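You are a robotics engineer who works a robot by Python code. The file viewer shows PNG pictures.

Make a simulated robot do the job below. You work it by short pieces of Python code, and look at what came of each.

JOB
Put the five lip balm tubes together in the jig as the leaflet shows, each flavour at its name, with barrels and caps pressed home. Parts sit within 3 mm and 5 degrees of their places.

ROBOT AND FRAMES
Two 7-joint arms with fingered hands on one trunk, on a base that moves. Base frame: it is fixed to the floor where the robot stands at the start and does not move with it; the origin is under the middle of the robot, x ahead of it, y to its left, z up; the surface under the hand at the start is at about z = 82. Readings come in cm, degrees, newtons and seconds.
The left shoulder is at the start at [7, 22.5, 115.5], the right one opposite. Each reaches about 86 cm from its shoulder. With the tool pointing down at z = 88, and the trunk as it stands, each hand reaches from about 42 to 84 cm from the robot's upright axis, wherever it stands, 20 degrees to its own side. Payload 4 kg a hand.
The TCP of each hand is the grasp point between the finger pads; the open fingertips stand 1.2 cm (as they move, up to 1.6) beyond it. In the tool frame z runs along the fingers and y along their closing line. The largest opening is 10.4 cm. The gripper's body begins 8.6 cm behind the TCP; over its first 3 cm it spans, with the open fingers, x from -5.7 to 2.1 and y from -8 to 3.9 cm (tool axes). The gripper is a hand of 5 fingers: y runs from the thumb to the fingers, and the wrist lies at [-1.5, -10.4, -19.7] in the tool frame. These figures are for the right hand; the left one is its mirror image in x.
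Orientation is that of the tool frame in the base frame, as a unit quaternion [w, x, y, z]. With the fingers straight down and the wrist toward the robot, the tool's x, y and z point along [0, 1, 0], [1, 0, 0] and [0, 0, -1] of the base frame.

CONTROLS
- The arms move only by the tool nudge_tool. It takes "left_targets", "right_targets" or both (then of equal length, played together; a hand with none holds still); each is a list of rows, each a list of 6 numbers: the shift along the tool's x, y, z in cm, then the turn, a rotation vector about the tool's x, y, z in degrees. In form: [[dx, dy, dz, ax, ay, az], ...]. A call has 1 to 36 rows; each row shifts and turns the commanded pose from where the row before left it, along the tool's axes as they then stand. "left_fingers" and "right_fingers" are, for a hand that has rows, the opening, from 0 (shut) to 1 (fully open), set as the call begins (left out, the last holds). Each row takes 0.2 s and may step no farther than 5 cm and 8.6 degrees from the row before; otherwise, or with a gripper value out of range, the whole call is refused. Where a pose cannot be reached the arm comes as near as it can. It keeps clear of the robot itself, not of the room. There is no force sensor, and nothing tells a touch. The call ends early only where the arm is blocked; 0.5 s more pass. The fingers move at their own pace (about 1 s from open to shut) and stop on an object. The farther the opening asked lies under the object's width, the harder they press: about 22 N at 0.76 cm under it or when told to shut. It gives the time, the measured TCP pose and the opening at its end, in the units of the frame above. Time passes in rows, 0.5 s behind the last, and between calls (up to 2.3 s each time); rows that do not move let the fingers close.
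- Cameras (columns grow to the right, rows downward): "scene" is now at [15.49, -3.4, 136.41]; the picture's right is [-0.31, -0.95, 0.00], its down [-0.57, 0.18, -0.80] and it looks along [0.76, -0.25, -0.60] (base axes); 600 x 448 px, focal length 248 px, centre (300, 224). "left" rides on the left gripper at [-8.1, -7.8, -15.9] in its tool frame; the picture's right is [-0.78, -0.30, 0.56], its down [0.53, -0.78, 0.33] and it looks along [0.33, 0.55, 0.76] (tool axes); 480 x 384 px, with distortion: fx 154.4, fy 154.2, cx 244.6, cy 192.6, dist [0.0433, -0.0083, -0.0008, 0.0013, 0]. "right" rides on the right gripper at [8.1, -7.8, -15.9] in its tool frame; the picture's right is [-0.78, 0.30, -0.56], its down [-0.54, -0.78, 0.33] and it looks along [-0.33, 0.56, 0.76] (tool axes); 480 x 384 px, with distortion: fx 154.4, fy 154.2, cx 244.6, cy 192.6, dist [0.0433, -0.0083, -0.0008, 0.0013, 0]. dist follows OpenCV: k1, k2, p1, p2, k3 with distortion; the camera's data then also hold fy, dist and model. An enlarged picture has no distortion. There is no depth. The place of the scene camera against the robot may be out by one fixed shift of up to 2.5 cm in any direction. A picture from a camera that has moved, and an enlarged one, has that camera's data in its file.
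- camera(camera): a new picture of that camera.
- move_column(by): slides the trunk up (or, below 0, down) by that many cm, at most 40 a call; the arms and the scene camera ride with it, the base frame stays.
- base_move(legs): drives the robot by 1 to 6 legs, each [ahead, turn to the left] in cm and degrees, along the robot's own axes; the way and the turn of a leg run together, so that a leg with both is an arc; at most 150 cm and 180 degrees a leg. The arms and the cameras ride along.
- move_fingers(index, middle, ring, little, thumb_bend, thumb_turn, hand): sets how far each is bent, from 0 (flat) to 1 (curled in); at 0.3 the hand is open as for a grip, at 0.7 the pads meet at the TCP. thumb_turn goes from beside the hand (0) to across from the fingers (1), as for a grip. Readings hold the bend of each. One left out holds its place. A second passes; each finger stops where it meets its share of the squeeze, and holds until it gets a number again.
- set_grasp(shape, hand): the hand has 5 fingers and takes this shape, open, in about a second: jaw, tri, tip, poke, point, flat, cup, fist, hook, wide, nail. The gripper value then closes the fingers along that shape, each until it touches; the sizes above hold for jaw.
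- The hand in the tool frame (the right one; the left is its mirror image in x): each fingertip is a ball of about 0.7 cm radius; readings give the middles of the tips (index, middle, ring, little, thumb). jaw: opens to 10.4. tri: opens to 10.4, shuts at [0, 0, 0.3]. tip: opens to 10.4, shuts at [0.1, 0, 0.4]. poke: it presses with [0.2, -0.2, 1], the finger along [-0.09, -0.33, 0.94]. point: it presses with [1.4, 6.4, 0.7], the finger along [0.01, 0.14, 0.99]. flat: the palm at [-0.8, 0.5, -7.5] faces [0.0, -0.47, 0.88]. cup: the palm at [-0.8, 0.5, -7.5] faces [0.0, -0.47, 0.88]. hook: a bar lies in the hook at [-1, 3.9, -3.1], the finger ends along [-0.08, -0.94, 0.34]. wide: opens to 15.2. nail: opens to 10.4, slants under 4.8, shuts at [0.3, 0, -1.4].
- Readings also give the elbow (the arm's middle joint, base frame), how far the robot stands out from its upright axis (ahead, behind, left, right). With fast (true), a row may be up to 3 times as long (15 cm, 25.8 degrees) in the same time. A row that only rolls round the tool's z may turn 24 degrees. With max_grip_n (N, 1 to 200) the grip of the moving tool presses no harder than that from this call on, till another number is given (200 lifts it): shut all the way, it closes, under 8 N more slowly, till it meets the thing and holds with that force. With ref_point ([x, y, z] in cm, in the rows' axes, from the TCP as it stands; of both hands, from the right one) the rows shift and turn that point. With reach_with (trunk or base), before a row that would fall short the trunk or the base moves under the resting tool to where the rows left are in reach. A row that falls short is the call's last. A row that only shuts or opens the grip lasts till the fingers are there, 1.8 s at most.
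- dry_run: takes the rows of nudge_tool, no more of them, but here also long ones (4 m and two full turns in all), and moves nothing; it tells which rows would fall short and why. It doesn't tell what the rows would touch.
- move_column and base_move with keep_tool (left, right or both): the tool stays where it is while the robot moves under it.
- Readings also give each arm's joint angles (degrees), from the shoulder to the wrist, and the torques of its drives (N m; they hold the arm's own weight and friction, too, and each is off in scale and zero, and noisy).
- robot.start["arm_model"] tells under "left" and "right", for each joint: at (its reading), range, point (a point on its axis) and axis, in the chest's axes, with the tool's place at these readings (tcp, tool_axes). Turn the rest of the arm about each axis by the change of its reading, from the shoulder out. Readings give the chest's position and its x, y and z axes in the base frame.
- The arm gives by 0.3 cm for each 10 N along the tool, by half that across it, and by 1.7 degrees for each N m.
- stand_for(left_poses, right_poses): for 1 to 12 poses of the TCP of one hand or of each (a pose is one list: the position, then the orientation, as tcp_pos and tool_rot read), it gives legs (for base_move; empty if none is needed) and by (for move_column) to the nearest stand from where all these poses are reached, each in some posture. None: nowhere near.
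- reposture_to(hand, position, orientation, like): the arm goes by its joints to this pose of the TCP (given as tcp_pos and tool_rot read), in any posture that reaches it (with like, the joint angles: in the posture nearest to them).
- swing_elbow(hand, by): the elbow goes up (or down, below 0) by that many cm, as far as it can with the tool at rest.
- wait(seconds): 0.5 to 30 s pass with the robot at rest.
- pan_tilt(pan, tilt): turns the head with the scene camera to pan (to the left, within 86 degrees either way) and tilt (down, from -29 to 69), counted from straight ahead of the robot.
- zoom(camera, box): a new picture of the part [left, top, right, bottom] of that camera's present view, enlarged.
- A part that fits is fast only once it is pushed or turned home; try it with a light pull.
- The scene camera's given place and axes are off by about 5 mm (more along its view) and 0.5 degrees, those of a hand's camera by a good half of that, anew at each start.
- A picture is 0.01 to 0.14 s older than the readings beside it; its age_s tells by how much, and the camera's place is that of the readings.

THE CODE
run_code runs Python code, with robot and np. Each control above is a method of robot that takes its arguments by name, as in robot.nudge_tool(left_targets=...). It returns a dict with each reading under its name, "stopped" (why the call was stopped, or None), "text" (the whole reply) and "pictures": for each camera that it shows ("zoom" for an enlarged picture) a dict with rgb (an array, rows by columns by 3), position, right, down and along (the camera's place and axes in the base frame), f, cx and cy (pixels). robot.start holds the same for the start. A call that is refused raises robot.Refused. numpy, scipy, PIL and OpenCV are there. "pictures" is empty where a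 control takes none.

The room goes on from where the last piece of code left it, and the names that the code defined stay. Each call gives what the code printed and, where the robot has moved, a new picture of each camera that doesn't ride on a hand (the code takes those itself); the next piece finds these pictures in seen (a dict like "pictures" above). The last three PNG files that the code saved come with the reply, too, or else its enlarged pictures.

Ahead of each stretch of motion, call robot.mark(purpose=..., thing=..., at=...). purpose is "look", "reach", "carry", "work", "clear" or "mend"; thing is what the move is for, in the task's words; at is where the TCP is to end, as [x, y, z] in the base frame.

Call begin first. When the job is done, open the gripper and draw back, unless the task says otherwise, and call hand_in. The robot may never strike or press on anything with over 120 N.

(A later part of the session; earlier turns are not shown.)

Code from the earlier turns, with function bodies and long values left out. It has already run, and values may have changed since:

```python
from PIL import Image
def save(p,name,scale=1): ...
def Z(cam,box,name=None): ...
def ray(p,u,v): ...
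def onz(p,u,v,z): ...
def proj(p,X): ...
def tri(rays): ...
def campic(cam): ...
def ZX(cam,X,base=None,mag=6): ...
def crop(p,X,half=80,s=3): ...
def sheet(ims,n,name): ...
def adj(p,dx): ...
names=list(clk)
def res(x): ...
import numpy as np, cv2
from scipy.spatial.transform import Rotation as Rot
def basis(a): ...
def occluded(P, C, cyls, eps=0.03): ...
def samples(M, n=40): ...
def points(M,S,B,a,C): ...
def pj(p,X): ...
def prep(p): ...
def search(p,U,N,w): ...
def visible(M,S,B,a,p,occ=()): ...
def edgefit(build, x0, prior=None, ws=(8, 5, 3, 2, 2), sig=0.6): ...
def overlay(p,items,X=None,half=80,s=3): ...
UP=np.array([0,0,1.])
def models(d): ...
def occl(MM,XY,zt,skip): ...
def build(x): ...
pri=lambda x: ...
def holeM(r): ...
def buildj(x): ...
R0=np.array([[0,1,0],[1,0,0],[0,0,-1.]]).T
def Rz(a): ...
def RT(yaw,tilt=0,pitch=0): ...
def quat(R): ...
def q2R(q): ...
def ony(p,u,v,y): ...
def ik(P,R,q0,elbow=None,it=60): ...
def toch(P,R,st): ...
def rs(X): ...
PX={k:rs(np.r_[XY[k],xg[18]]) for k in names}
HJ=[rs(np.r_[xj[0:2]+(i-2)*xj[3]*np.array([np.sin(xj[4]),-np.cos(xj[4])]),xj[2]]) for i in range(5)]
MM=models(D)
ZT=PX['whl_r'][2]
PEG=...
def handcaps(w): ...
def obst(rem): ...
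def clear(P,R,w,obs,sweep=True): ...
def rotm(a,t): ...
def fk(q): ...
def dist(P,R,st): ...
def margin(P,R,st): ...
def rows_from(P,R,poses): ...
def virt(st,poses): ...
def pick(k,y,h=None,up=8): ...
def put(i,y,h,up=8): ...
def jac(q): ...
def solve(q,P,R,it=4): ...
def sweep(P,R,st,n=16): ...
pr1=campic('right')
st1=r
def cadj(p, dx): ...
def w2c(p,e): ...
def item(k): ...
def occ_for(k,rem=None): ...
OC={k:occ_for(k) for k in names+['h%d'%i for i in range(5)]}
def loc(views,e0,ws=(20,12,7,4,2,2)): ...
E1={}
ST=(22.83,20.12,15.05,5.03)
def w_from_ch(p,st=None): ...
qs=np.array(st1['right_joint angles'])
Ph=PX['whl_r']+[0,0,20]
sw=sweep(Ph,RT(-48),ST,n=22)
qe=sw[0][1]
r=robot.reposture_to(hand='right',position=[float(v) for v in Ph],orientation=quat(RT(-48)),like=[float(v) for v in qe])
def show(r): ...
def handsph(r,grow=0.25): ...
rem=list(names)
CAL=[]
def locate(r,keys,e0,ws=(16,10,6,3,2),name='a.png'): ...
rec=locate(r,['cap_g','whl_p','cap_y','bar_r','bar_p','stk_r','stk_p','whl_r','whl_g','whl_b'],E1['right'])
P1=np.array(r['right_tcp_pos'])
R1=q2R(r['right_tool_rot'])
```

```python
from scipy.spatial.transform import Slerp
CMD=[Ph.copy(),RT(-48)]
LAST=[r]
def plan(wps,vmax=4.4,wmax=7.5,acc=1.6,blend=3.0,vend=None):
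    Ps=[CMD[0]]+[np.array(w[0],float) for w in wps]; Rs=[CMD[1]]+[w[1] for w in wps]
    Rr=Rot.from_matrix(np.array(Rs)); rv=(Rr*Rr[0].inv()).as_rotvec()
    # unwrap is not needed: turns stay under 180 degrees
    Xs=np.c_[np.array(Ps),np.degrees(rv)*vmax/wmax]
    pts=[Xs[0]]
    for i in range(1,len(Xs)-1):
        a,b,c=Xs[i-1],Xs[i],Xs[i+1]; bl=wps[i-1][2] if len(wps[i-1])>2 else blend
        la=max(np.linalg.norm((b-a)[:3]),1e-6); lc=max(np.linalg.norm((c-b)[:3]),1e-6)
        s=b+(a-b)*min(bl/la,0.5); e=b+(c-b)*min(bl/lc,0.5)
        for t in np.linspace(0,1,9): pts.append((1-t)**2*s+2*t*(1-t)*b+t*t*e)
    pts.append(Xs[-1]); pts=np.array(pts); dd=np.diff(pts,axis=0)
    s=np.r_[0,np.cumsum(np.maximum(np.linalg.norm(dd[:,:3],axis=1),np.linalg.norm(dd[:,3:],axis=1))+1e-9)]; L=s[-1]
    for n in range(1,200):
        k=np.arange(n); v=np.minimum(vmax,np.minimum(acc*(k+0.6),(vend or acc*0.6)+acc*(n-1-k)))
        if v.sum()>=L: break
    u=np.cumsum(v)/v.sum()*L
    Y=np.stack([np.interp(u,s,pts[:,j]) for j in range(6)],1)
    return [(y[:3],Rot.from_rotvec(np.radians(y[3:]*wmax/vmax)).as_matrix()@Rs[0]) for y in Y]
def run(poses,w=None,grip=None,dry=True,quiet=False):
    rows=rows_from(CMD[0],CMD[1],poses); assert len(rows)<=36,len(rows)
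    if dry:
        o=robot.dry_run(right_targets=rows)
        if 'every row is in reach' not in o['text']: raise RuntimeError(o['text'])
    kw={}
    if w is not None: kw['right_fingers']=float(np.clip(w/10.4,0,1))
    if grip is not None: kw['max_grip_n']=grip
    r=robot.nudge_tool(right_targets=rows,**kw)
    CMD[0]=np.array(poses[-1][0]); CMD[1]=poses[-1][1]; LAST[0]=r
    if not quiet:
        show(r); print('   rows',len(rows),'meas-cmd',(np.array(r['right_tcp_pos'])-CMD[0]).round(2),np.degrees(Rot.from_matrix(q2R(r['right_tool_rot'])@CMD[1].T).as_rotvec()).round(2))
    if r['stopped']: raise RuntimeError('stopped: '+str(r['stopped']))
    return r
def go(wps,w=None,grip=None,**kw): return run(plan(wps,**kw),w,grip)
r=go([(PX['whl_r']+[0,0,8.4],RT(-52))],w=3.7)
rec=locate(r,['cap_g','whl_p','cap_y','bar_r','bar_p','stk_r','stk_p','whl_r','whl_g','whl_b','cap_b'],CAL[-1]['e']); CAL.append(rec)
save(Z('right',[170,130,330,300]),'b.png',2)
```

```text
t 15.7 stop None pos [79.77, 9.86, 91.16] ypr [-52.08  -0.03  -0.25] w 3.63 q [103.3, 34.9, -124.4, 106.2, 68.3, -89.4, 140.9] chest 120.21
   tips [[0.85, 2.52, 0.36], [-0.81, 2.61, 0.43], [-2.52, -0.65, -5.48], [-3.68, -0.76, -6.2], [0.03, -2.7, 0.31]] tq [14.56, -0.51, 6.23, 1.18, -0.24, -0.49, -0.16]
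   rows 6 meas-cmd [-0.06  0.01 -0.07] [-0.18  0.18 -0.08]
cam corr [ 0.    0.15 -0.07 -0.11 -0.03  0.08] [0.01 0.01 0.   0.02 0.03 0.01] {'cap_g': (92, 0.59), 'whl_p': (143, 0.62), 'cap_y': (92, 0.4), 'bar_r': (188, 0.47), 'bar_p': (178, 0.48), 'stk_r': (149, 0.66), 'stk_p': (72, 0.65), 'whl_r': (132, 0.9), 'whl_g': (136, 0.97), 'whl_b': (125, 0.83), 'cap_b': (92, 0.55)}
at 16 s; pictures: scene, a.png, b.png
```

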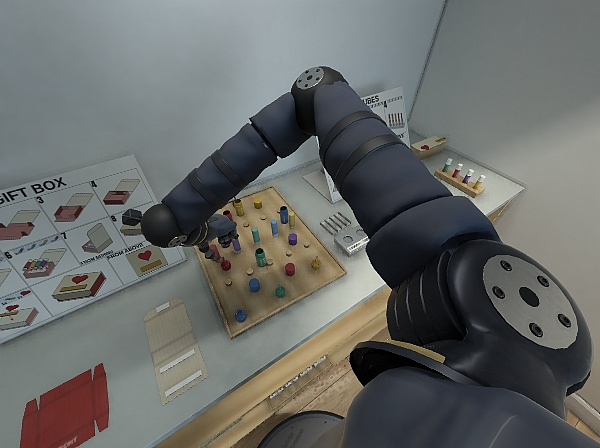

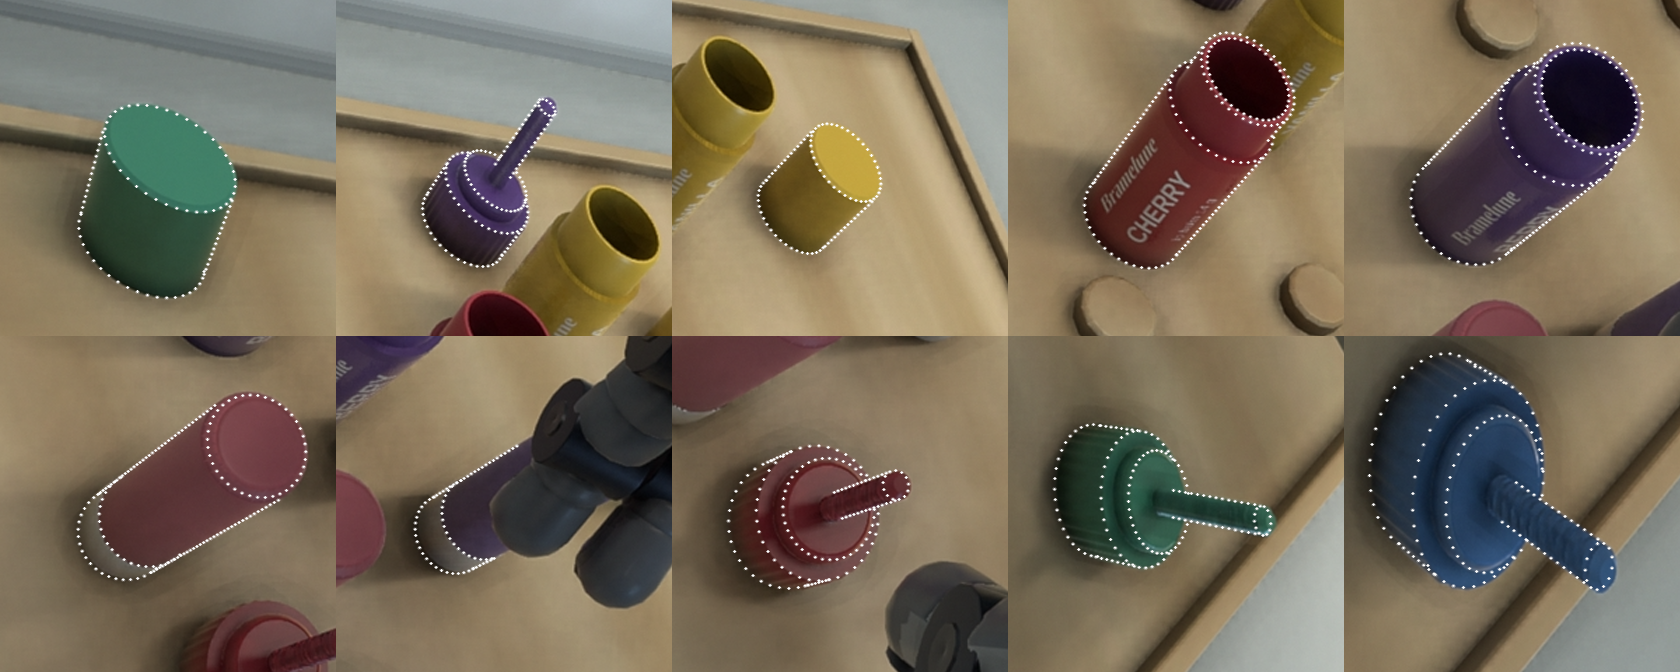

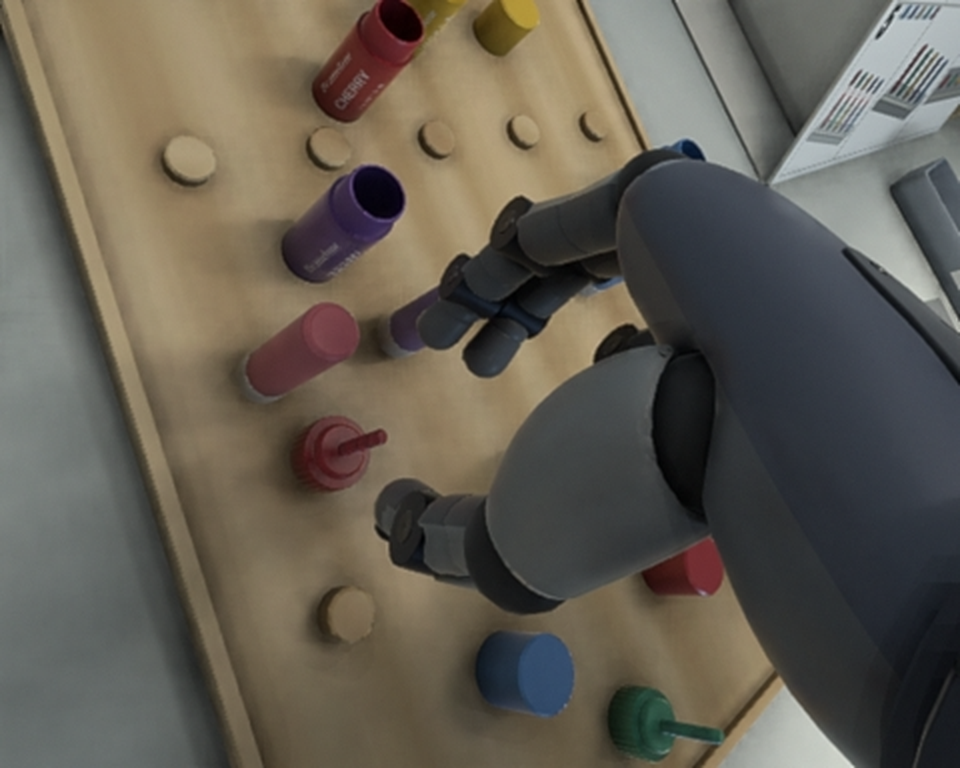

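```python
for c in CAL:
    g=c['given']; Ag=np.c_[g['right'],g['down'],g['along']]
    print('tool->cam',(c['R'].T@(c['C']-c['P'])).round(2),'given',(c['R'].T@(g['position']-c['P'])).round(2),'dW',(c['C']-g['position']).round(2),'rot tool',(c['R'].T@Ag@c['e'][3:]).round(2),'rotW',(Ag@c['e'][3:]).round(2))
Pm=np.array(r['right_tcp_pos']);Rm=q2R(r['right_tool_rot'])
p=ZX('right',Pm,None,4)
def drawtips(p,r,s=2.5,gam=0.6):
    Pm=np.array(r['right_tcp_pos']);Rm=q2R(r['right_tool_rot'])
    im=cv2.resize(p['rgb'],None,fx=s,fy=s,interpolation=cv2.INTER_CUBIC); im=np.clip((im/255.)**gam*255,0,255).astype(np.uint8)
    for t in np.array(r['right_fingertips'])[[0,1,4]]:
        X=Pm+Rm@t; u_,v_,a=basis(X-p['position'])
        for th in np.linspace(0,2*np.pi,40):
            q=(pj(p,(X+0.7*(u_*np.cos(th)+v_*np.sin(th)))[None])[0]+0.5)*s-0.5; cv2.circle(im,(int(round(q[0])),int(round(q[1]))),1,(255,0,0),-1)
    return im
Image.fromarray(drawtips(p,r)).save('a.png')
ob=obst([k for k in rem if k!='whl_r'])
for y in (-45,-52,-60): print(y,clear(PX['whl_r']+[0,0,1.5],RT(y),3.7,ob))
```

```text
tool->cam [  8.17  -7.59 -15.99] given [  7.94  -7.67 -15.99] dW [ 0.01  0.25 -0.  ] rot tool [ 0.2  -0.07  0.1 ] rotW [-0.12  0.17 -0.1 ]
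tool->cam [  8.11  -7.91 -16.04] given [  8.1   -7.71 -16.07] dW [-0.13  0.15 -0.03] rot tool [-0.01  0.09  0.17] rotW [ 0.05 -0.08 -0.17]
tool->cam [  8.12  -7.82 -16.01] given [  8.18  -7.67 -16.01] dW [-0.14  0.08  0.  ] rot tool [0.08 0.03 0.11] rotW [ 0.08  0.02 -0.11]
-45 0.37515511415775604
-52 0.4651706614593818
-60 0.6235353124350929
at 16 s; pictures: a.png
```

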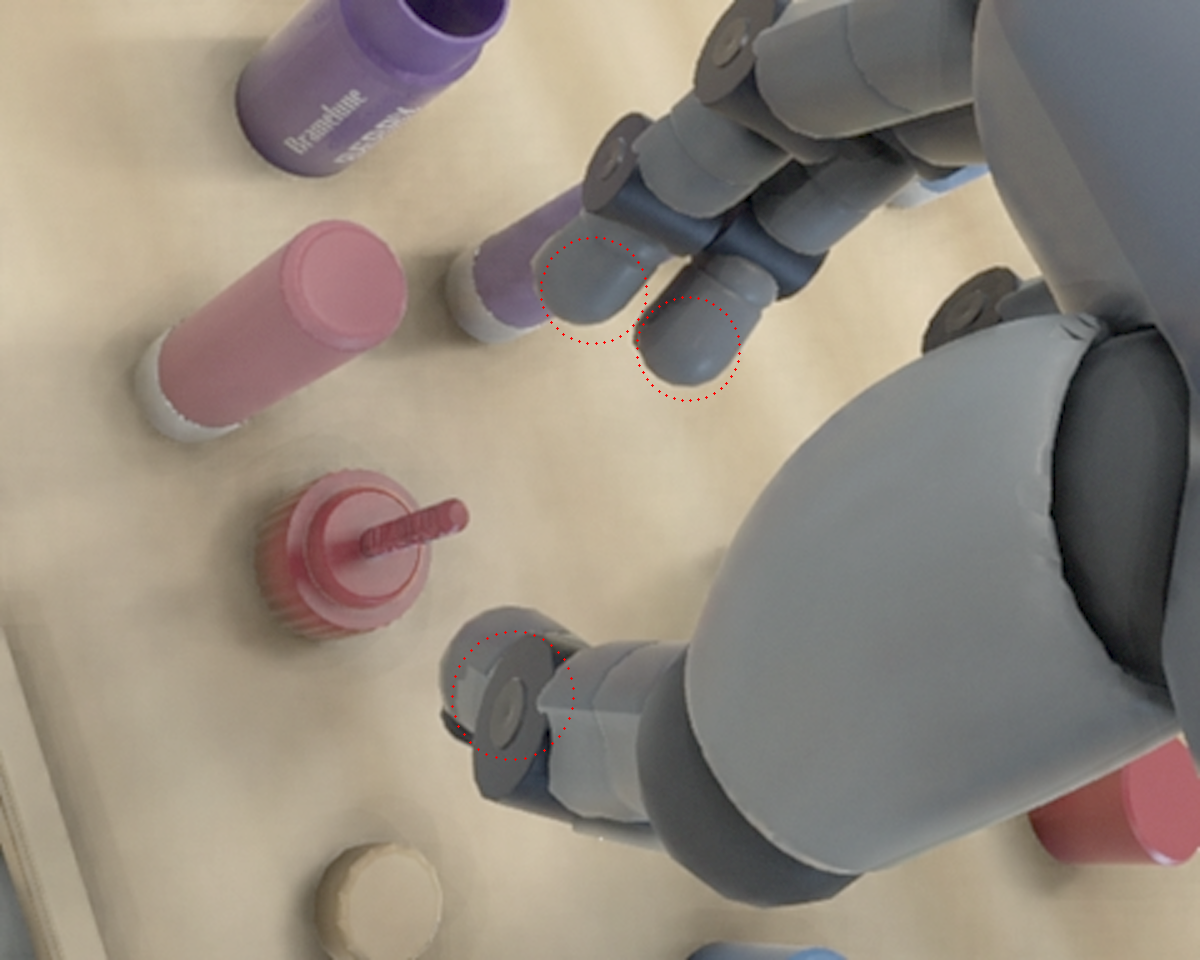

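```python
r=go([(PX['whl_r']+[0,0,1.52],RT(-54))],vmax=2.5,acc=1.0)
pa=ZX('right',CMD[0],None,4); 
Image.fromarray(drawtips(cadj(pa,CAL[-1]['e']),r)).save('a.png')
```

```text
t 17.1 stop None pos [79.81, 10.02, 84.23] ypr [-53.78  -0.07   0.22] w 3.59 q [92.8, 33.0, -123.2, 100.8, 61.7, -87.5, 144.6] chest 120.23
   tips [[0.85, 2.52, 0.36], [-0.86, 2.41, 0.39], [-2.46, -0.77, -5.62], [-3.68, -0.76, -6.2], [0.03, -2.7, 0.31]] tq [14.49, 1.04, 4.72, 0.37, -0.35, -0.94, -0.08]
   rows 5 meas-cmd [-0.02  0.17 -0.12] [ 0.07 -0.22  0.22]
at 17 s; pictures: scene, a.png
```

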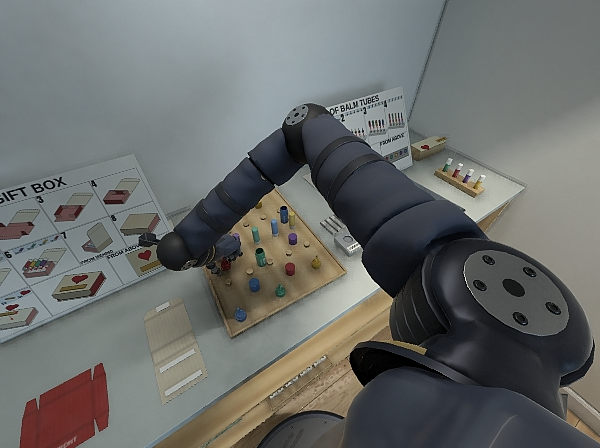

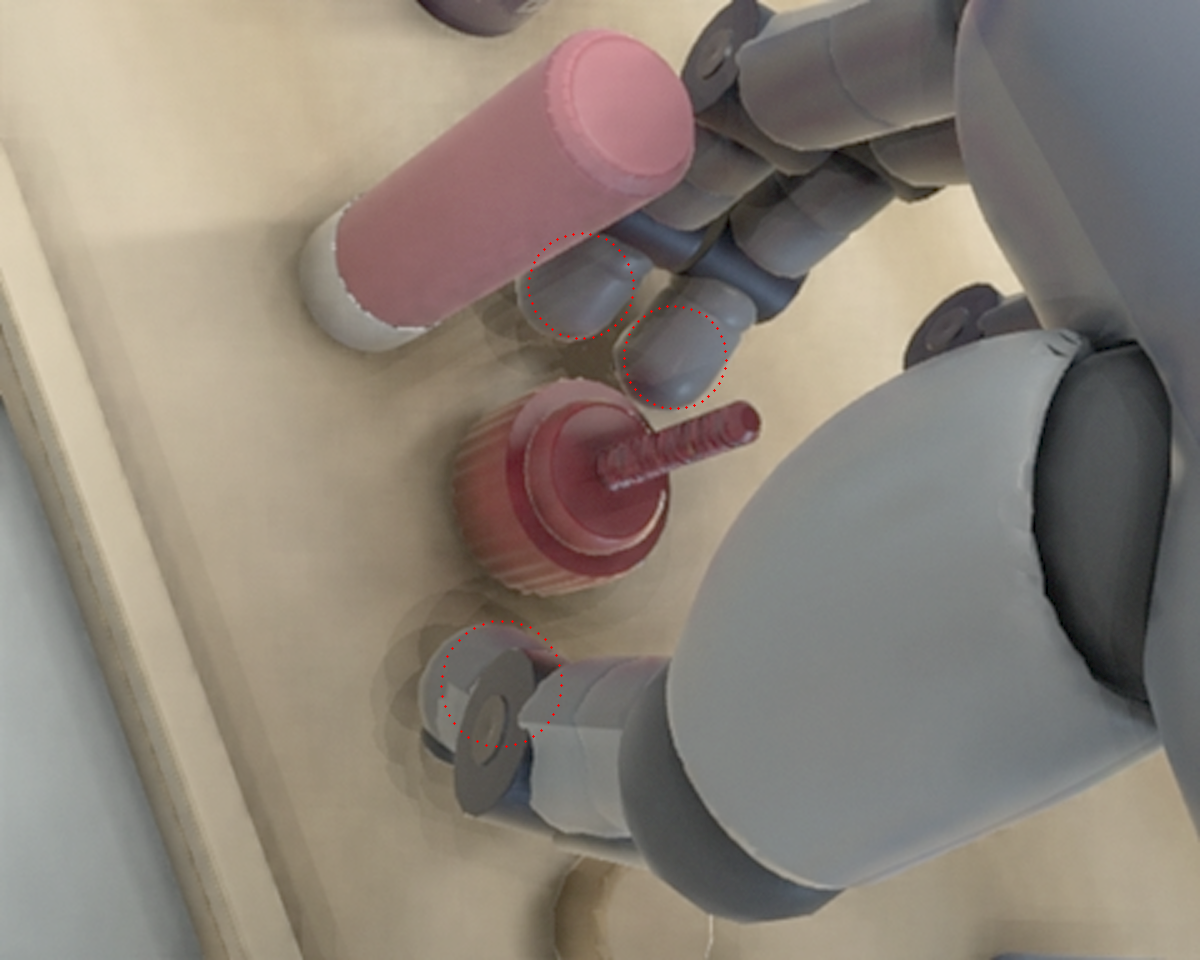

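```python
CT=np.array([8.12,-7.82,-16.0])
A_=np.mean([c['R'].T@c['A'] for c in CAL],0); u_,_,vt=np.linalg.svd(A_); AT=u_@vt; print(AT.T.round(4))
def intool(p,r=None,grow=0.12):
    q=dict(p); q['position']=CT.copy(); q['right'],q['down'],q['along']=AT.T
    if r is not None:
        t=np.array(r['right_fingertips']); w=(t[0,1]+t[1,1])/2-t[4,1]-1.4
        H=handcaps(w); H[:,3]+=grow
        q['_sph']=np.vstack([H,np.c_[t,np.full(5,0.72+grow)]])
    prep(q); return q
B0=intool(campic('right'))
def ZT_(X,mag=4.5,r=None):
    return intool(ZX('right',np.array(X,float),B0,mag),r)
def axis_of(ab): 
    a=np.array([np.tan(np.radians(ab[0])),np.tan(np.radians(ab[1])),-1.]); return a/np.linalg.norm(a)
def fit_tool(pics,M,B,ab=(0,0),sp=(0.5,0.5,0.3,3,3),ws=(20,12,7,4,3,2),occ=(),name=None,mid=2.0):
    x0=np.r_[B,ab]
    bld=lambda x:[(p,M,x[:3],axis_of(x[3:]),occ) for p in pics]
    x,sd,info=edgefit(bld,x0,lambda x:(x-x0)/np.array(sp),ws=ws,sig=0.8)
    im=overlay(pics[0],[bld(x)[0][1:]],x[:3]+mid*axis_of(x[3:]),170,2)
    return x,sd,info,im
pa=ZT_([0,0,-0.5],r=r)
x,sd,info,im0=fit_tool([pa],MM['whl'],[0,0,1.5]); print('before',x.round(2),sd.round(2),info)
r=run([(CMD[0],CMD[1])],w=0,grip=10,dry=False)
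pa=ZT_([0,0,-0.5],r=r)
x,sd,info,im1=fit_tool([pa],MM['whl'],x[:3]); print('gripped',x.round(2),sd.round(2),info)
sheet([im0,im1],2,'a.png')
```

```text
[[-0.7764  0.2966 -0.5561]
 [-0.5338 -0.7786  0.33  ]
 [-0.3351  0.5531  0.7628]]
before [-0.18  0.21  1.58 -0.47  0.53] [0.04 0.03 0.07 0.37 0.36] [(143, 0.3)]
t 18.2 stop None pos [79.91, 9.79, 84.32] ypr [-53.75   0.07   0.14] w 1.83 q [92.8, 33.3, -123.2, 100.8, 61.7, -87.3, 144.4] chest 120.23
   tips [[0.87, 1.66, 0.43], [-0.83, 1.71, 0.37], [-2.46, -0.77, -5.62], [-3.62, -0.87, -6.2], [0.0, -1.88, 0.26]] tq [14.42, 0.11, 6.17, 1.62, -0.3, -0.43, -0.08]
   rows 1 meas-cmd [ 0.08 -0.06 -0.03] [ 0.14 -0.07  0.25]
gripped [-0.13  0.02  1.64 -0.12  1.6 ] [0.05 0.05 0.1  0.49 0.48] [(96, 0.42)]
at 18 s; pictures: scene, a.png
```

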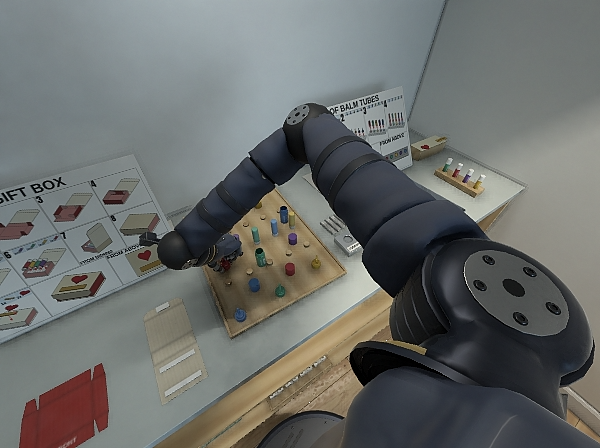

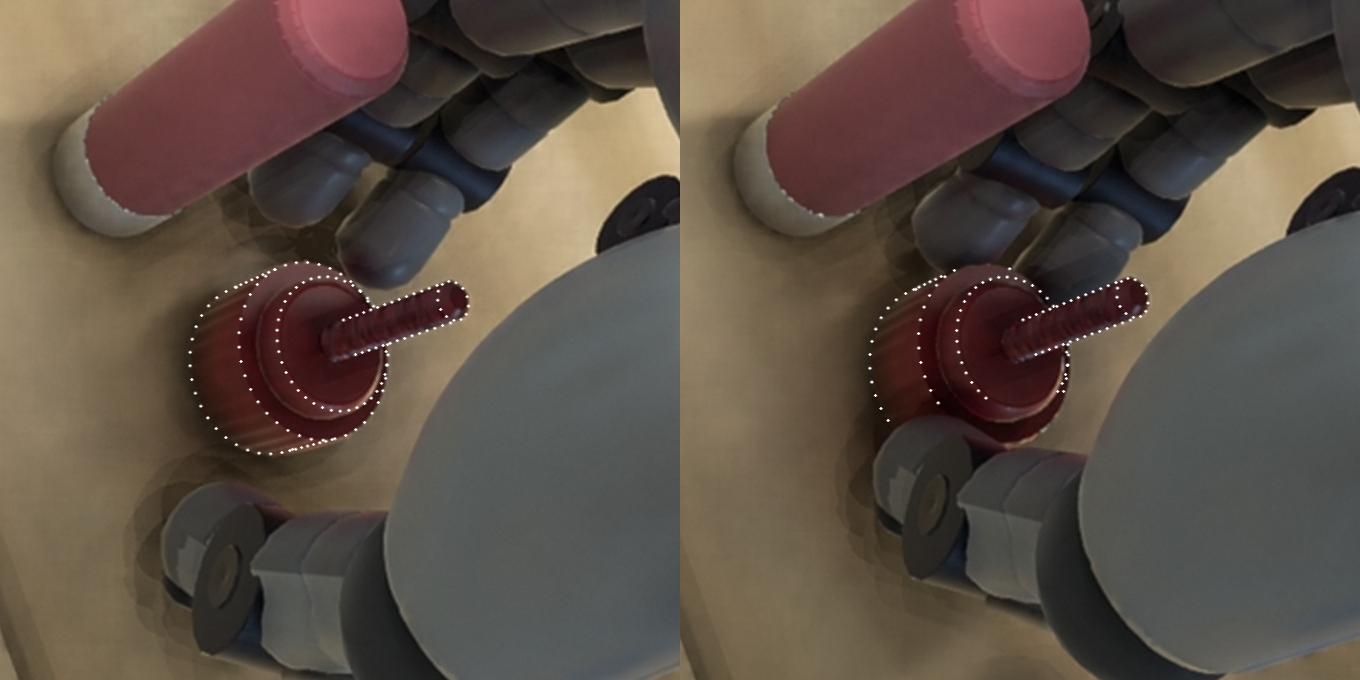

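```python
rem.remove('whl_r')
rec=locate(r,['cap_g','whl_p','cap_y','bar_r','bar_y','bar_p','stk_r','whl_g','whl_b','cap_b'],CAL[-1]['e'],name=None); rec['cmd']=(CMD[0].copy(),CMD[1].copy()); CAL.append(rec)
def tool_from(rec):
    R=rec['A']@AT.T; return rec['C']-R@CT,R
def ypr(R): return Rot.from_matrix(R@R0.T).as_euler('ZYX',degrees=True).round(2)
for c in CAL:
    P,R=tool_from(c); print(P.round(2),ypr(R),'meas',c['P'],ypr(c['R']))
print('cmd',CMD[0].round(2))
P,R=tool_from(rec); zb_tool=P[2]-ZT; print('bottom at tool z',zb_tool)
robot.mark(purpose='carry',thing='cherry twist base',at=[66.1,-22.9,85.3])
YJ=20
r=go([(CMD[0]+[0,0,8.5],RT(-54),2.0),(HJ[0]+[0.3,3,8.7],RT(YJ-4),4),(HJ[0]+[0,0,4.5],RT(YJ))])
save(Z('right',[150,130,330,310]),'a.png',2)
p=Z('scene',[310,190,420,270],'b.png')
```

```text
cam corr [-0.08  0.09 -0.06 -0.07  0.02  0.02] [0.01 0.01 0.   0.01 0.03 0.01] {'cap_g': (91, 0.6), 'whl_p': (120, 0.63), 'cap_y': (92, 0.35), 'bar_r': (191, 0.44), 'bar_y': (136, 0.49), 'bar_p': (183, 0.39), 'stk_r': (155, 0.4), 'whl_g': (0, 0), 'whl_b': (79, 0.97), 'cap_b': (84, 0.43)}
[ 80.3    4.91 120.22] [15.07 -0.   -0.13] meas [ 80.1    4.87 120.21] [15.11 -0.09  0.07]
[ 79.85   9.89 102.87] [-47.85  -0.12   0.29] meas [ 79.89   9.82 102.84] [-47.91  -0.08   0.21]
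[79.8   9.87 91.16] [-52.1   -0.08  -0.13] meas [79.77  9.86 91.16] [-52.08  -0.03  -0.25]
[79.88  9.9  84.36] [-53.8    0.09   0.15] meas [79.91  9.79 84.32] [-53.75   0.07   0.14]
cmd [79.83  9.85 84.35]
bottom at tool z 1.528764379120659
t 21.7 stop None pos [65.95, -22.96, 88.58] ypr [19.79 -0.13 -0.19] w 1.72 q [93.0, 121.7, -115.1, 116.2, 86.3, -34.1, -13.1] chest 120.59
   tips [[0.91, 1.48, 0.41], [-0.83, 1.71, 0.37], [-2.49, -0.47, -6.52], [-3.7, -0.57, -6.98], [0.0, -1.71, 0.32]] tq [-0.4, 0.14, 7.39, 2.91, 0.16, 0.75, -0.1]
   rows 15 meas-cmd [-0.18 -0.08 -0.11] [-0.13 -0.19 -0.21]
at 22 s; pictures: scene, a.png, b.png
```

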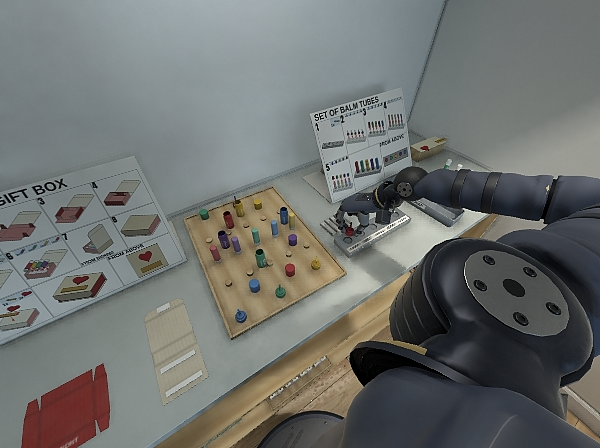

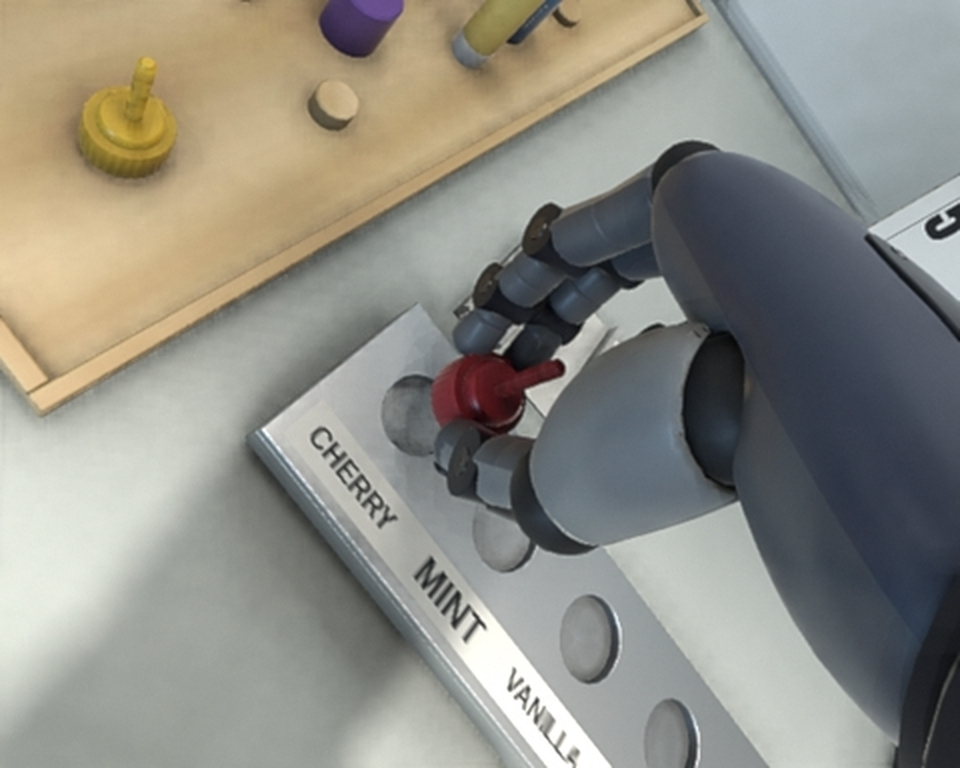

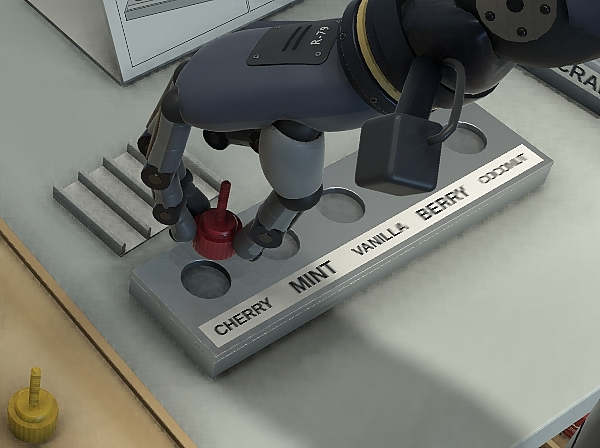

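```python
def cam_from_tool(p,P,R):
    q=dict(p); q['position']=P+R@CT; q['right'],q['down'],q['along']=(R@AT).T; return q
def sph_tool(r,grow):
    t=np.array(r['right_fingertips']); w=(t[0,1]+t[1,1])/2-t[4,1]-1.4
    H=handcaps(w); H[:,3]+=grow
    return np.vstack([H,np.c_[t,np.full(5,0.72+grow)],[[0,2.5,-8.5,2],[-0.5,0,-10,2.8],[-1,-3,-12,3.5],[-1,-6,-14,4],[-3,1,-9,2.5]]])
ES=[E1['scene'].copy()]
OBJ={k:dict(M=MM[k[:3]],B=PX[k].copy(),a=UP.copy(),mid=2.3) for k in names}
for i in range(5): OBJ['h%d'%i]=dict(M=MM['hole'],B=HJ[i].copy(),a=UP.copy(),mid=0)
def occs(skip,near):
    o=[(np.r_[p,ZT],UP,0.95,0,0.9) for p in PEG]
    for j,v in OBJ.items():
        if j!=skip: o+=[(v['B'],v['a'],c[0]+0.08,c[1],c[2]+0.05) for c in v['M']['cyl']]
    return [c for c in o if np.hypot(*(c[0]-near)[:2])<10]
def shoot(r,hk,sk,held=None):
    # zooms of landmarks (hk: hand camera, sk: scene camera) and of the held part
    P,R=CMD[0].copy(),CMD[1].copy(); S=dict(P=P,R=R,r=r,hand={},scene={},held={})
    b=cam_from_tool(campic('right'),P,R); H=sph_tool(r,0.15); sw=np.c_[P+H[:,:3]@R.T,H[:,3]]
    for k in hk:
        X=OBJ[k]['B']+UP*OBJ[k]['mid']; u,v=proj(b,X)[0]
        if not(10<u<470 and 10<v<374) or (X-b['position'])@b['along']<5: continue
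        p=ZX('right',X,b,6 if np.linalg.norm(X-b['position'])>24 or k[0]=='h' else 4.5); p['_sph']=sw; prep(p); S['hand'][k]=p
    if held is not None:
        X=P+R@(held['B']+[0,0,-held['mid']]); p=ZX('right',X,b,4.5); p['_sph']=sw; prep(p); S['held']['hand']=p
    if sk:
        sb=cadj(campic('scene'),ES[0]); sw2=np.vstack([sw,np.r_[P+R@(CT+[0.3,-0.3,-0.6]),3.0]])
        for k in sk:
            p=ZX('scene',OBJ[k]['B']+UP*OBJ[k]['mid'],sb); p['_sph']=sw2; prep(p); S['scene'][k]=p
        if held is not None:
            p=ZX('scene',X,sb); p['_sph']=sw2; prep(p); S['held']['scene']=p
    return S
def solve_all(S,held=None,free=(),ws=(14,9,6,4,3,2),name='a.png',zs=0.06,tilt=4,fz=0.03):
    P0_,R0_=S['P'],S['R']; free=list(free); nf=len(free)
    x0=np.r_[np.zeros(6),ES[0],(np.r_[held['B'],held['ab']] if held else np.zeros(5)),np.zeros(5*nf)]
    sp=np.r_[0.2,0.2,0.15,0.25,0.25,0.25,0.2,0.2,0.3,0.2,0.2,0.2,0.4,0.4,zs,tilt,tilt,np.tile([0.2,0.2,fz,0.7,0.7],nf)]
    oc={k:occs(k,OBJ[k]['B']) for k in set(S['hand'])|set(S['scene'])}; och=occs(None,P0_)
    def unpack(x):
        P=P0_+x[:3]; R=Rot.from_rotvec(np.radians(x[3:6])).as_matrix()@R0_
        return P,R,P+R@x[12:15],R@axis_of(x[15:17])
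    def ob(k,x):
        o=OBJ[k]
        if k in free:
            d=x[17+5*free.index(k):][:5]; a=o['a']+np.r_[np.radians(d[3:]),0]; return o['M'],o['B']+d[:3],a/np.linalg.norm(a)
        return o['M'],o['B'],o['a']
    def bld(x):
        P,R,Bh,ah=unpack(x); ho=[(Bh,ah,c[0]+0.08,c[1]-0.05,c[2]+0.05) for c in held['M']['cyl']] if held else []
        g={'position':P+R@CT}; g['right'],g['down'],g['along']=(R@AT).T
        out=[({**p,**g},*ob(k,x),oc[k]+ho) for k,p in S['hand'].items()]
        if 'hand' in S['held']: out.append(({**S['held']['hand'],**g},held['M'],Bh,ah,och))
        if S['scene']:
            c=cadj(next(iter(S['scene'].values())),x[6:12]); g={a:c[a] for a in ['position','right','down','along']}
            out+=[({**p,**g},*ob(k,x),oc[k]+ho) for k,p in S['scene'].items()]
            if 'scene' in S['held']: out.append(({**S['held']['scene'],**g},held['M'],Bh,ah,och))
        return out
    x,sd,info=edgefit(bld,x0,lambda x:(x-x0)/sp,ws=ws,sig=0.8)
    P,R,Bh,ah=unpack(x); lab=list(S['hand'])+(['HELD'] if 'hand' in S['held'] else [])+['s'+k for k in S['scene']]+(['sHELD'] if 'scene' in S['held'] else [])
    print('tool-cmd',x[:3].round(2),x[3:6].round(2),'sd',sd[:3].round(2),'| scene',x[6:12].round(2))
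    if held: print('held in tool',x[12:15].round(2),x[15:17].round(1),'sd',sd[12:17].round(2),'world',Bh.round(2),'tilt',np.degrees(ah[:2]).round(1))
    fr={}
    for k in free:
        _,B,a=ob(k,x); fr[k]=(B,a); print(' ',k,B.round(2),'moved',(B-OBJ[k]['B']).round(2),'tilt',np.degrees(a[:2]).round(1))
    print(' ',dict(zip(lab,info)))
    if name:
        ims=[]
        for l,o in zip(lab,bld(x)):
            mid=held['mid'] if 'HELD' in l else OBJ[l[1:] if l[1:] in OBJ else l]['mid']
            half=90 if (l=='sHELD' or l[1:] in OBJ) else 170
            ims.append((0 if 'HELD' in l else (1 if l in free or l[1:] in free else 2),overlay(o[0],[o[1:]],o[2]+mid*o[3],half,180/half)))
        sheet([i for _,i in sorted(ims,key=lambda t:t[0])][:8],4,name)
    return dict(P=P,R=R,B=Bh,a=ah,x=x,sd=sd,Bt=x[12:15].copy(),ab=x[15:17].copy(),free=fr,cmd=(P0_,R0_),es=x[6:12].copy())
del OBJ['whl_r']
HELD=dict(M=MM['whl'],B=np.array([-0.05,-0.05,1.53]),ab=np.zeros(2),mid=2.0)
S=shoot(r,['h0','h1','h2','h3','h4','whl_y','cap_p','stk_y'],['h0','h2','h4','whl_y','cap_p','stk_y','bar_g','whl_b'],HELD)
F=solve_all(S,HELD,zs=0.15)
print('hole',HJ[0].round(2))
```

```text
tool-cmd [ 0.01 -0.08 -0.16] [-0.12 -0.29 -0.19] sd [0.01 0.01 0.01] | scene [-1.59 -1.02 -0.47 -0.53 -0.33  0.03]
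held in tool [-0.08  0.01  1.49] [-0.4  1.4] sd [0.02 0.03 0.04 0.35 0.38] world [ 66.18 -23.03  87.04] tilt [1.2 0.2]
  {'h0': (25, 0.65), 'h1': (23, 0.45), 'h2': (40, 0.1), 'h3': (40, 0.27), 'h4': (40, 0.31), 'whl_y': (150, 0.75), 'cap_p': (90, 0.56), 'stk_y': (154, 0.7), 'HELD': (91, 0.41), 'sh0': (39, 0.5), 'sh2': (10, 0.26), 'sh4': (18, 0.27), 'swhl_y': (151, 0.33), 'scap_p': (92, 0.28), 'sstk_y': (159, 0.42), 'sbar_g': (189, 0.3), 'swhl_b': (153, 0.37), 'sHELD': (98, 0.29)}
hole [ 66.13 -22.88  84.19]
at 22 s; pictures: a.png
```

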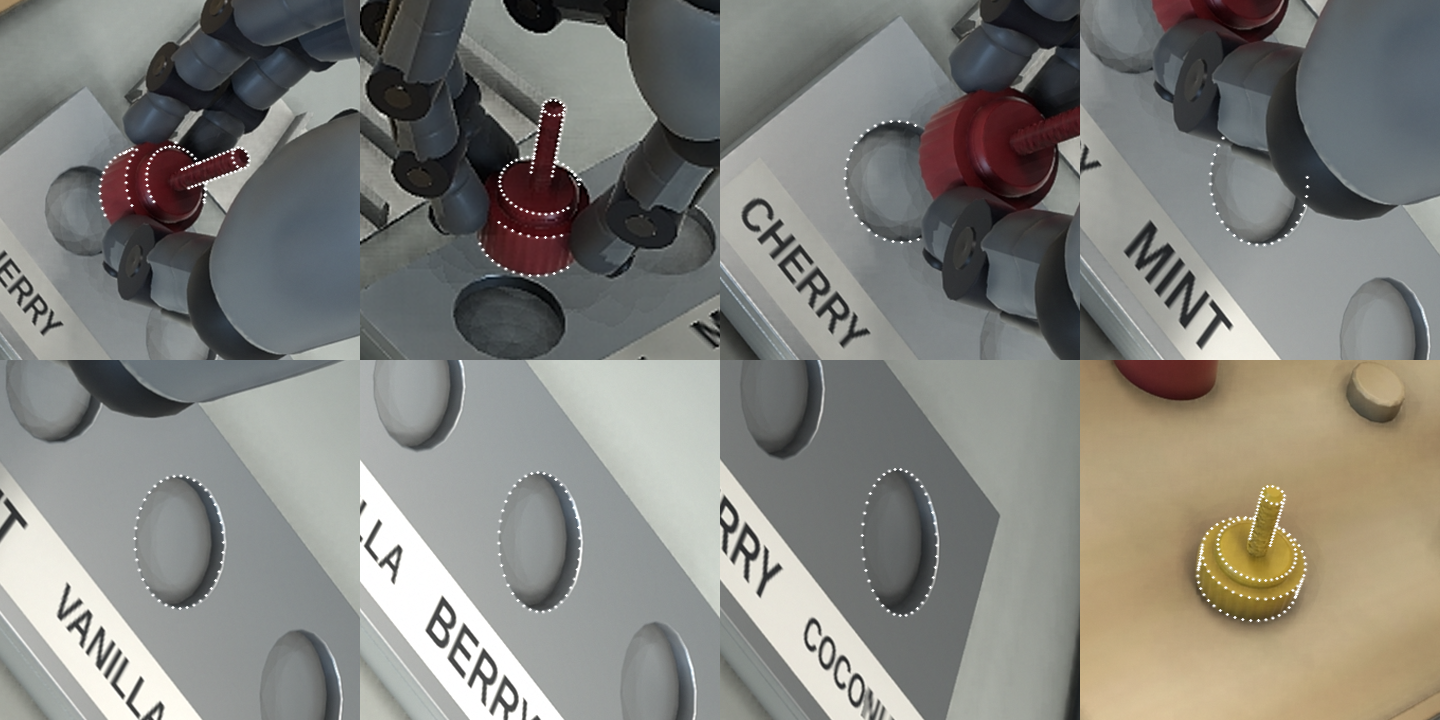

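```python
def aim(F,Bt,at=UP,level=True):
    # commanded pose that brings the held part's bottom to Bt with its axis along at
    dR=np.eye(3)
    if level:
        c=np.cross(F['a'],at); dR=Rot.from_rotvec(c).as_matrix()
    P=Bt-dR@(F['B']-F['P'])
    return P-(F['P']-F['cmd'][0]),dR@F['cmd'][1]
def depthfit():
    P,R=F['P'],F['R']; g={'position':P+R@CT}; g['right'],g['down'],g['along']=(R@AT).T
    p={**S['hand']['h2'],**g}; ims=[]
    for d in (0.4,0.5,0.6):
        ims.append(overlay(p,[(holeM(1.32),HJ[2]-[0,0,d],UP,())],HJ[2],80,3))
    sheet(ims,3,'b.png')
depthfit()
HELD['B'],HELD['ab']=F['Bt'],F['ab']; ES[0]=F['es']
P,R=aim(F,HJ[0]+[0,0,0.3])
r=go([(P+[0,0,1.2],R,0.8),(P,R)],vmax=1.2,acc=0.7)
S=shoot(r,['h0','h1','h2','h3','h4','whl_y','cap_p','stk_y'],['h0','h1','h2','h3','h4','whl_y','cap_p','stk_y','bar_g','whl_b'],HELD)
F=solve_all(S,HELD,zs=0.05,ws=(8,5,3,2))
print('off',(F['B']-HJ[0]).round(2))
```

```text
t 23.0 stop None pos [66.15, -22.62, 86.19] ypr [20.05 -1.34 -0.32] w 1.72 q [96.2, 120.8, -122.7, 114.2, 84.1, -28.9, -14.1] chest 121.11
   tips [[0.91, 1.48, 0.41], [-0.83, 1.71, 0.37], [-2.48, -0.44, -6.66], [-3.7, -0.57, -6.98], [0.02, -1.72, 0.29]] tq [-0.87, -0.74, 7.01, 3.48, 0.14, 0.89, -0.07]
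   rows 4 meas-cmd [0.1  0.11 0.05] [-0.06 -0.16  0.04]
tool-cmd [ 0.16  0.01 -0.03] [-0.02 -0.33  0.03] sd [0.01 0.01 0.01] | scene [-1.52 -0.99 -0.46 -0.52 -0.38  0.06]
held in tool [-0.09  0.03  1.51] [-0.6  1.2] sd [0.02 0.02 0.03 0.35 0.41] world [ 66.3  -22.79  84.61] tilt [-0.2 -0.3]
  {'h0': (12, 1.51), 'h1': (16, 0.41), 'h2': (40, 0.2), 'h3': (40, 0.28), 'h4': (17, 0.33), 'whl_y': (151, 0.78), 'cap_p': (90, 0.54), 'stk_y': (150, 0.62), 'HELD': (90, 0.25), 'sh0': (16, 0.4), 'sh1': (7, 0.64), 'sh2': (0, 0), 'sh3': (0, 0), 'sh4': (13, 0.61), 'swhl_y': (153, 0.32), 'scap_p': (92, 0.23), 'sstk_y': (158, 0.38), 'sbar_g': (186, 0.32), 'swhl_b': (152, 0.31), 'sHELD': (100, 0.29)}
off [0.17 0.09 0.41]
at 23 s; pictures: scene, b.png, a.png
```

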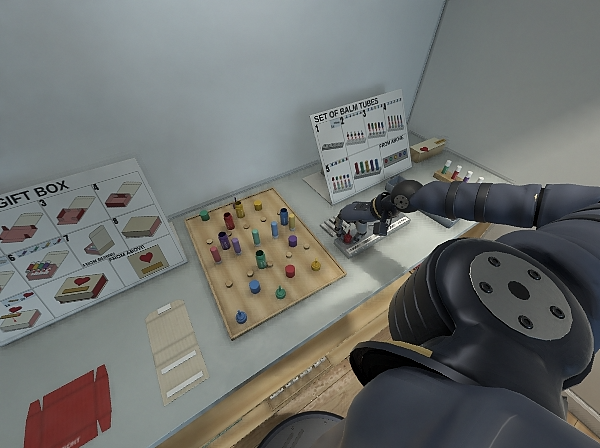

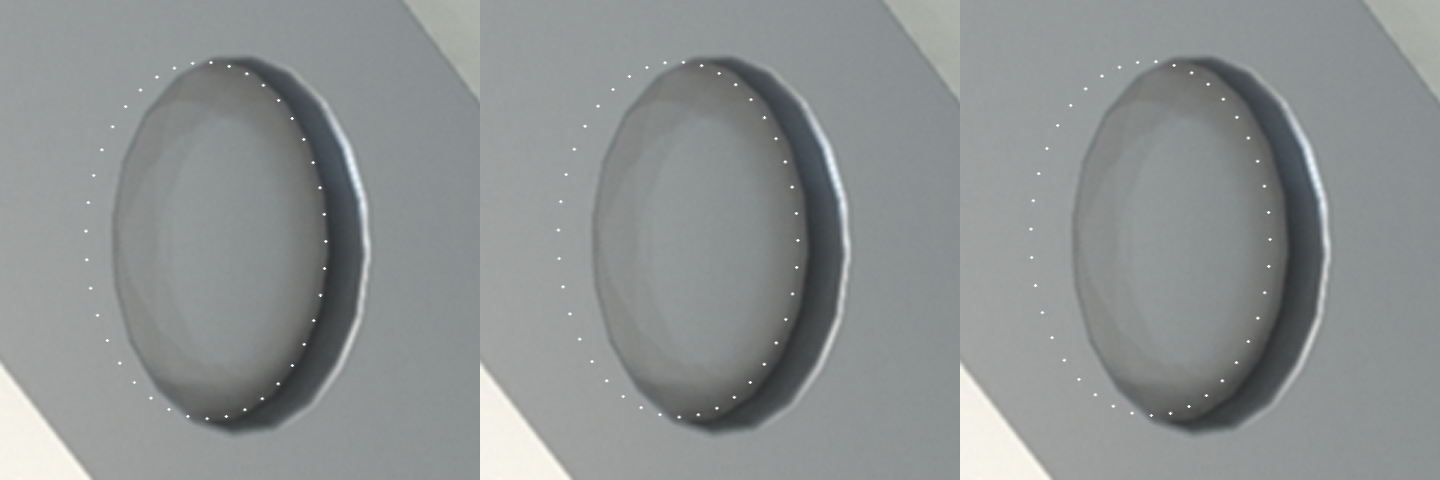

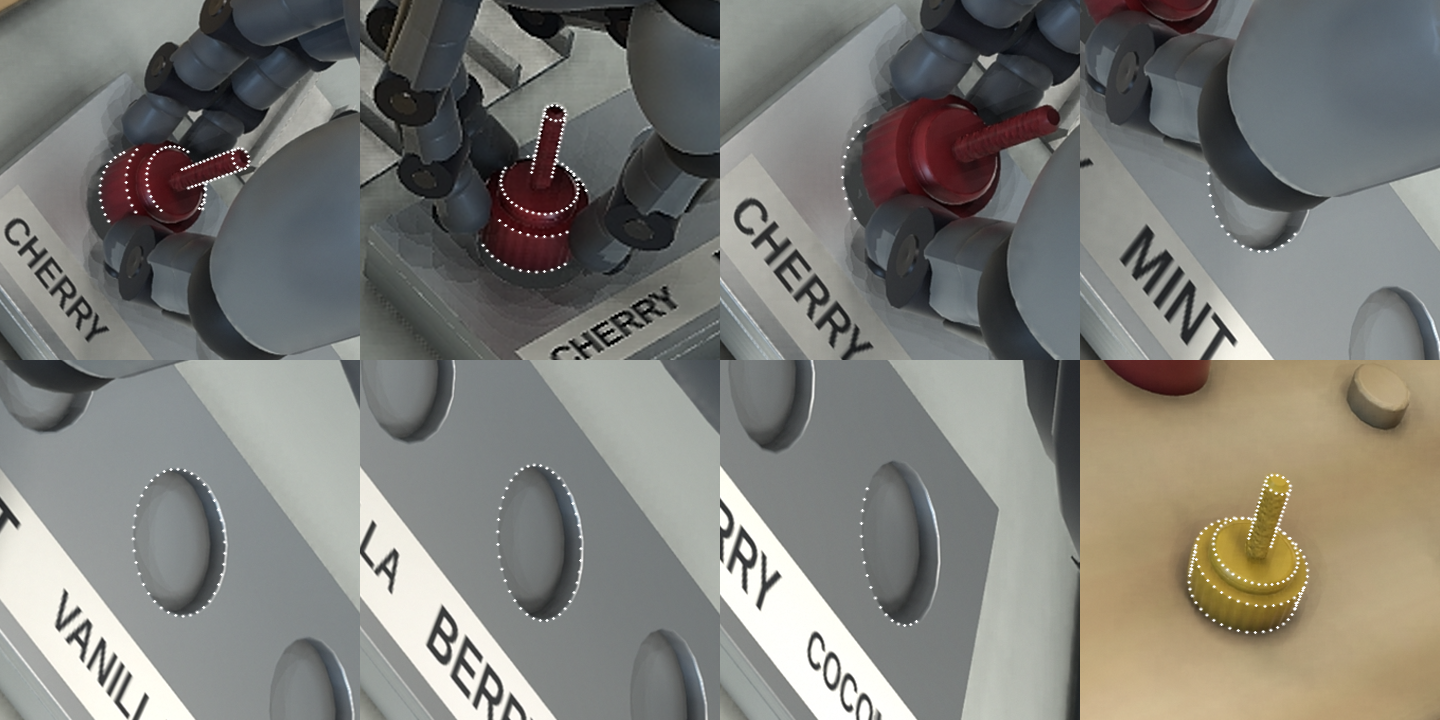

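```python
HELD['B'],HELD['ab']=F['Bt'],F['ab']; ES[0]=F['es']
P,R=aim(F,HJ[0]+[0,0,-0.33],level=False)
r=run([(P+[0,0,0.62],R),(P+[0,0,0.5],R),(P+[0,0,0.25],R),(P,R)])
S=shoot(r,['h1','h2','h3','h4','whl_y','cap_p','stk_y'],['h4','whl_y','cap_p','stk_y','bar_g','whl_b'],HELD)
F=solve_all(S,HELD,zs=0.05,ws=(8,5,3,2))
print('off',(F['B']-HJ[0]).round(2))
```

```text
t 24.1 stop None pos [65.8, -22.89, 85.41] ypr [20.05 -1.34 -0.32] w 1.72 q [96.1, 120.4, -124.1, 113.5, 84.3, -27.5, -14.7] chest 121.12
   tips [[0.91, 1.48, 0.41], [-0.83, 1.71, 0.37], [-2.48, -0.44, -6.66], [-3.7, -0.57, -6.98], [0.02, -1.72, 0.29]] tq [-0.7, -1.46, 6.8, 3.05, 0.17, 0.86, -0.17]
   rows 4 meas-cmd [-0.07 -0.07  0.01] [-0.06 -0.16  0.04]
tool-cmd [ 0.19 -0.04 -0.03] [ 0.05 -0.27  0.09] sd [0.01 0.01 0.01] | scene [-1.46 -0.96 -0.46 -0.49 -0.43  0.08]
held in tool [-0.1   0.07  1.53] [-0.5  0.7] sd [0.02 0.02 0.03 0.36 0.42] world [ 66.2  -22.93  83.85] tilt [-0.7 -0.5]
  {'h1': (10, 0.6), 'h2': (40, 0.25), 'h3': (31, 0.38), 'h4': (0, 0), 'whl_y': (149, 0.7), 'cap_p': (89, 0.48), 'stk_y': (144, 0.67), 'HELD': (87, 0.36), 'sh4': (7, 0.69), 'swhl_y': (153, 0.33), 'scap_p': (92, 0.24), 'sstk_y': (160, 0.45), 'sbar_g': (192, 0.34), 'swhl_b': (150, 0.28), 'sHELD': (99, 0.28)}
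off [ 0.07 -0.05 -0.35]
at 24 s; pictures: scene, a.png
```

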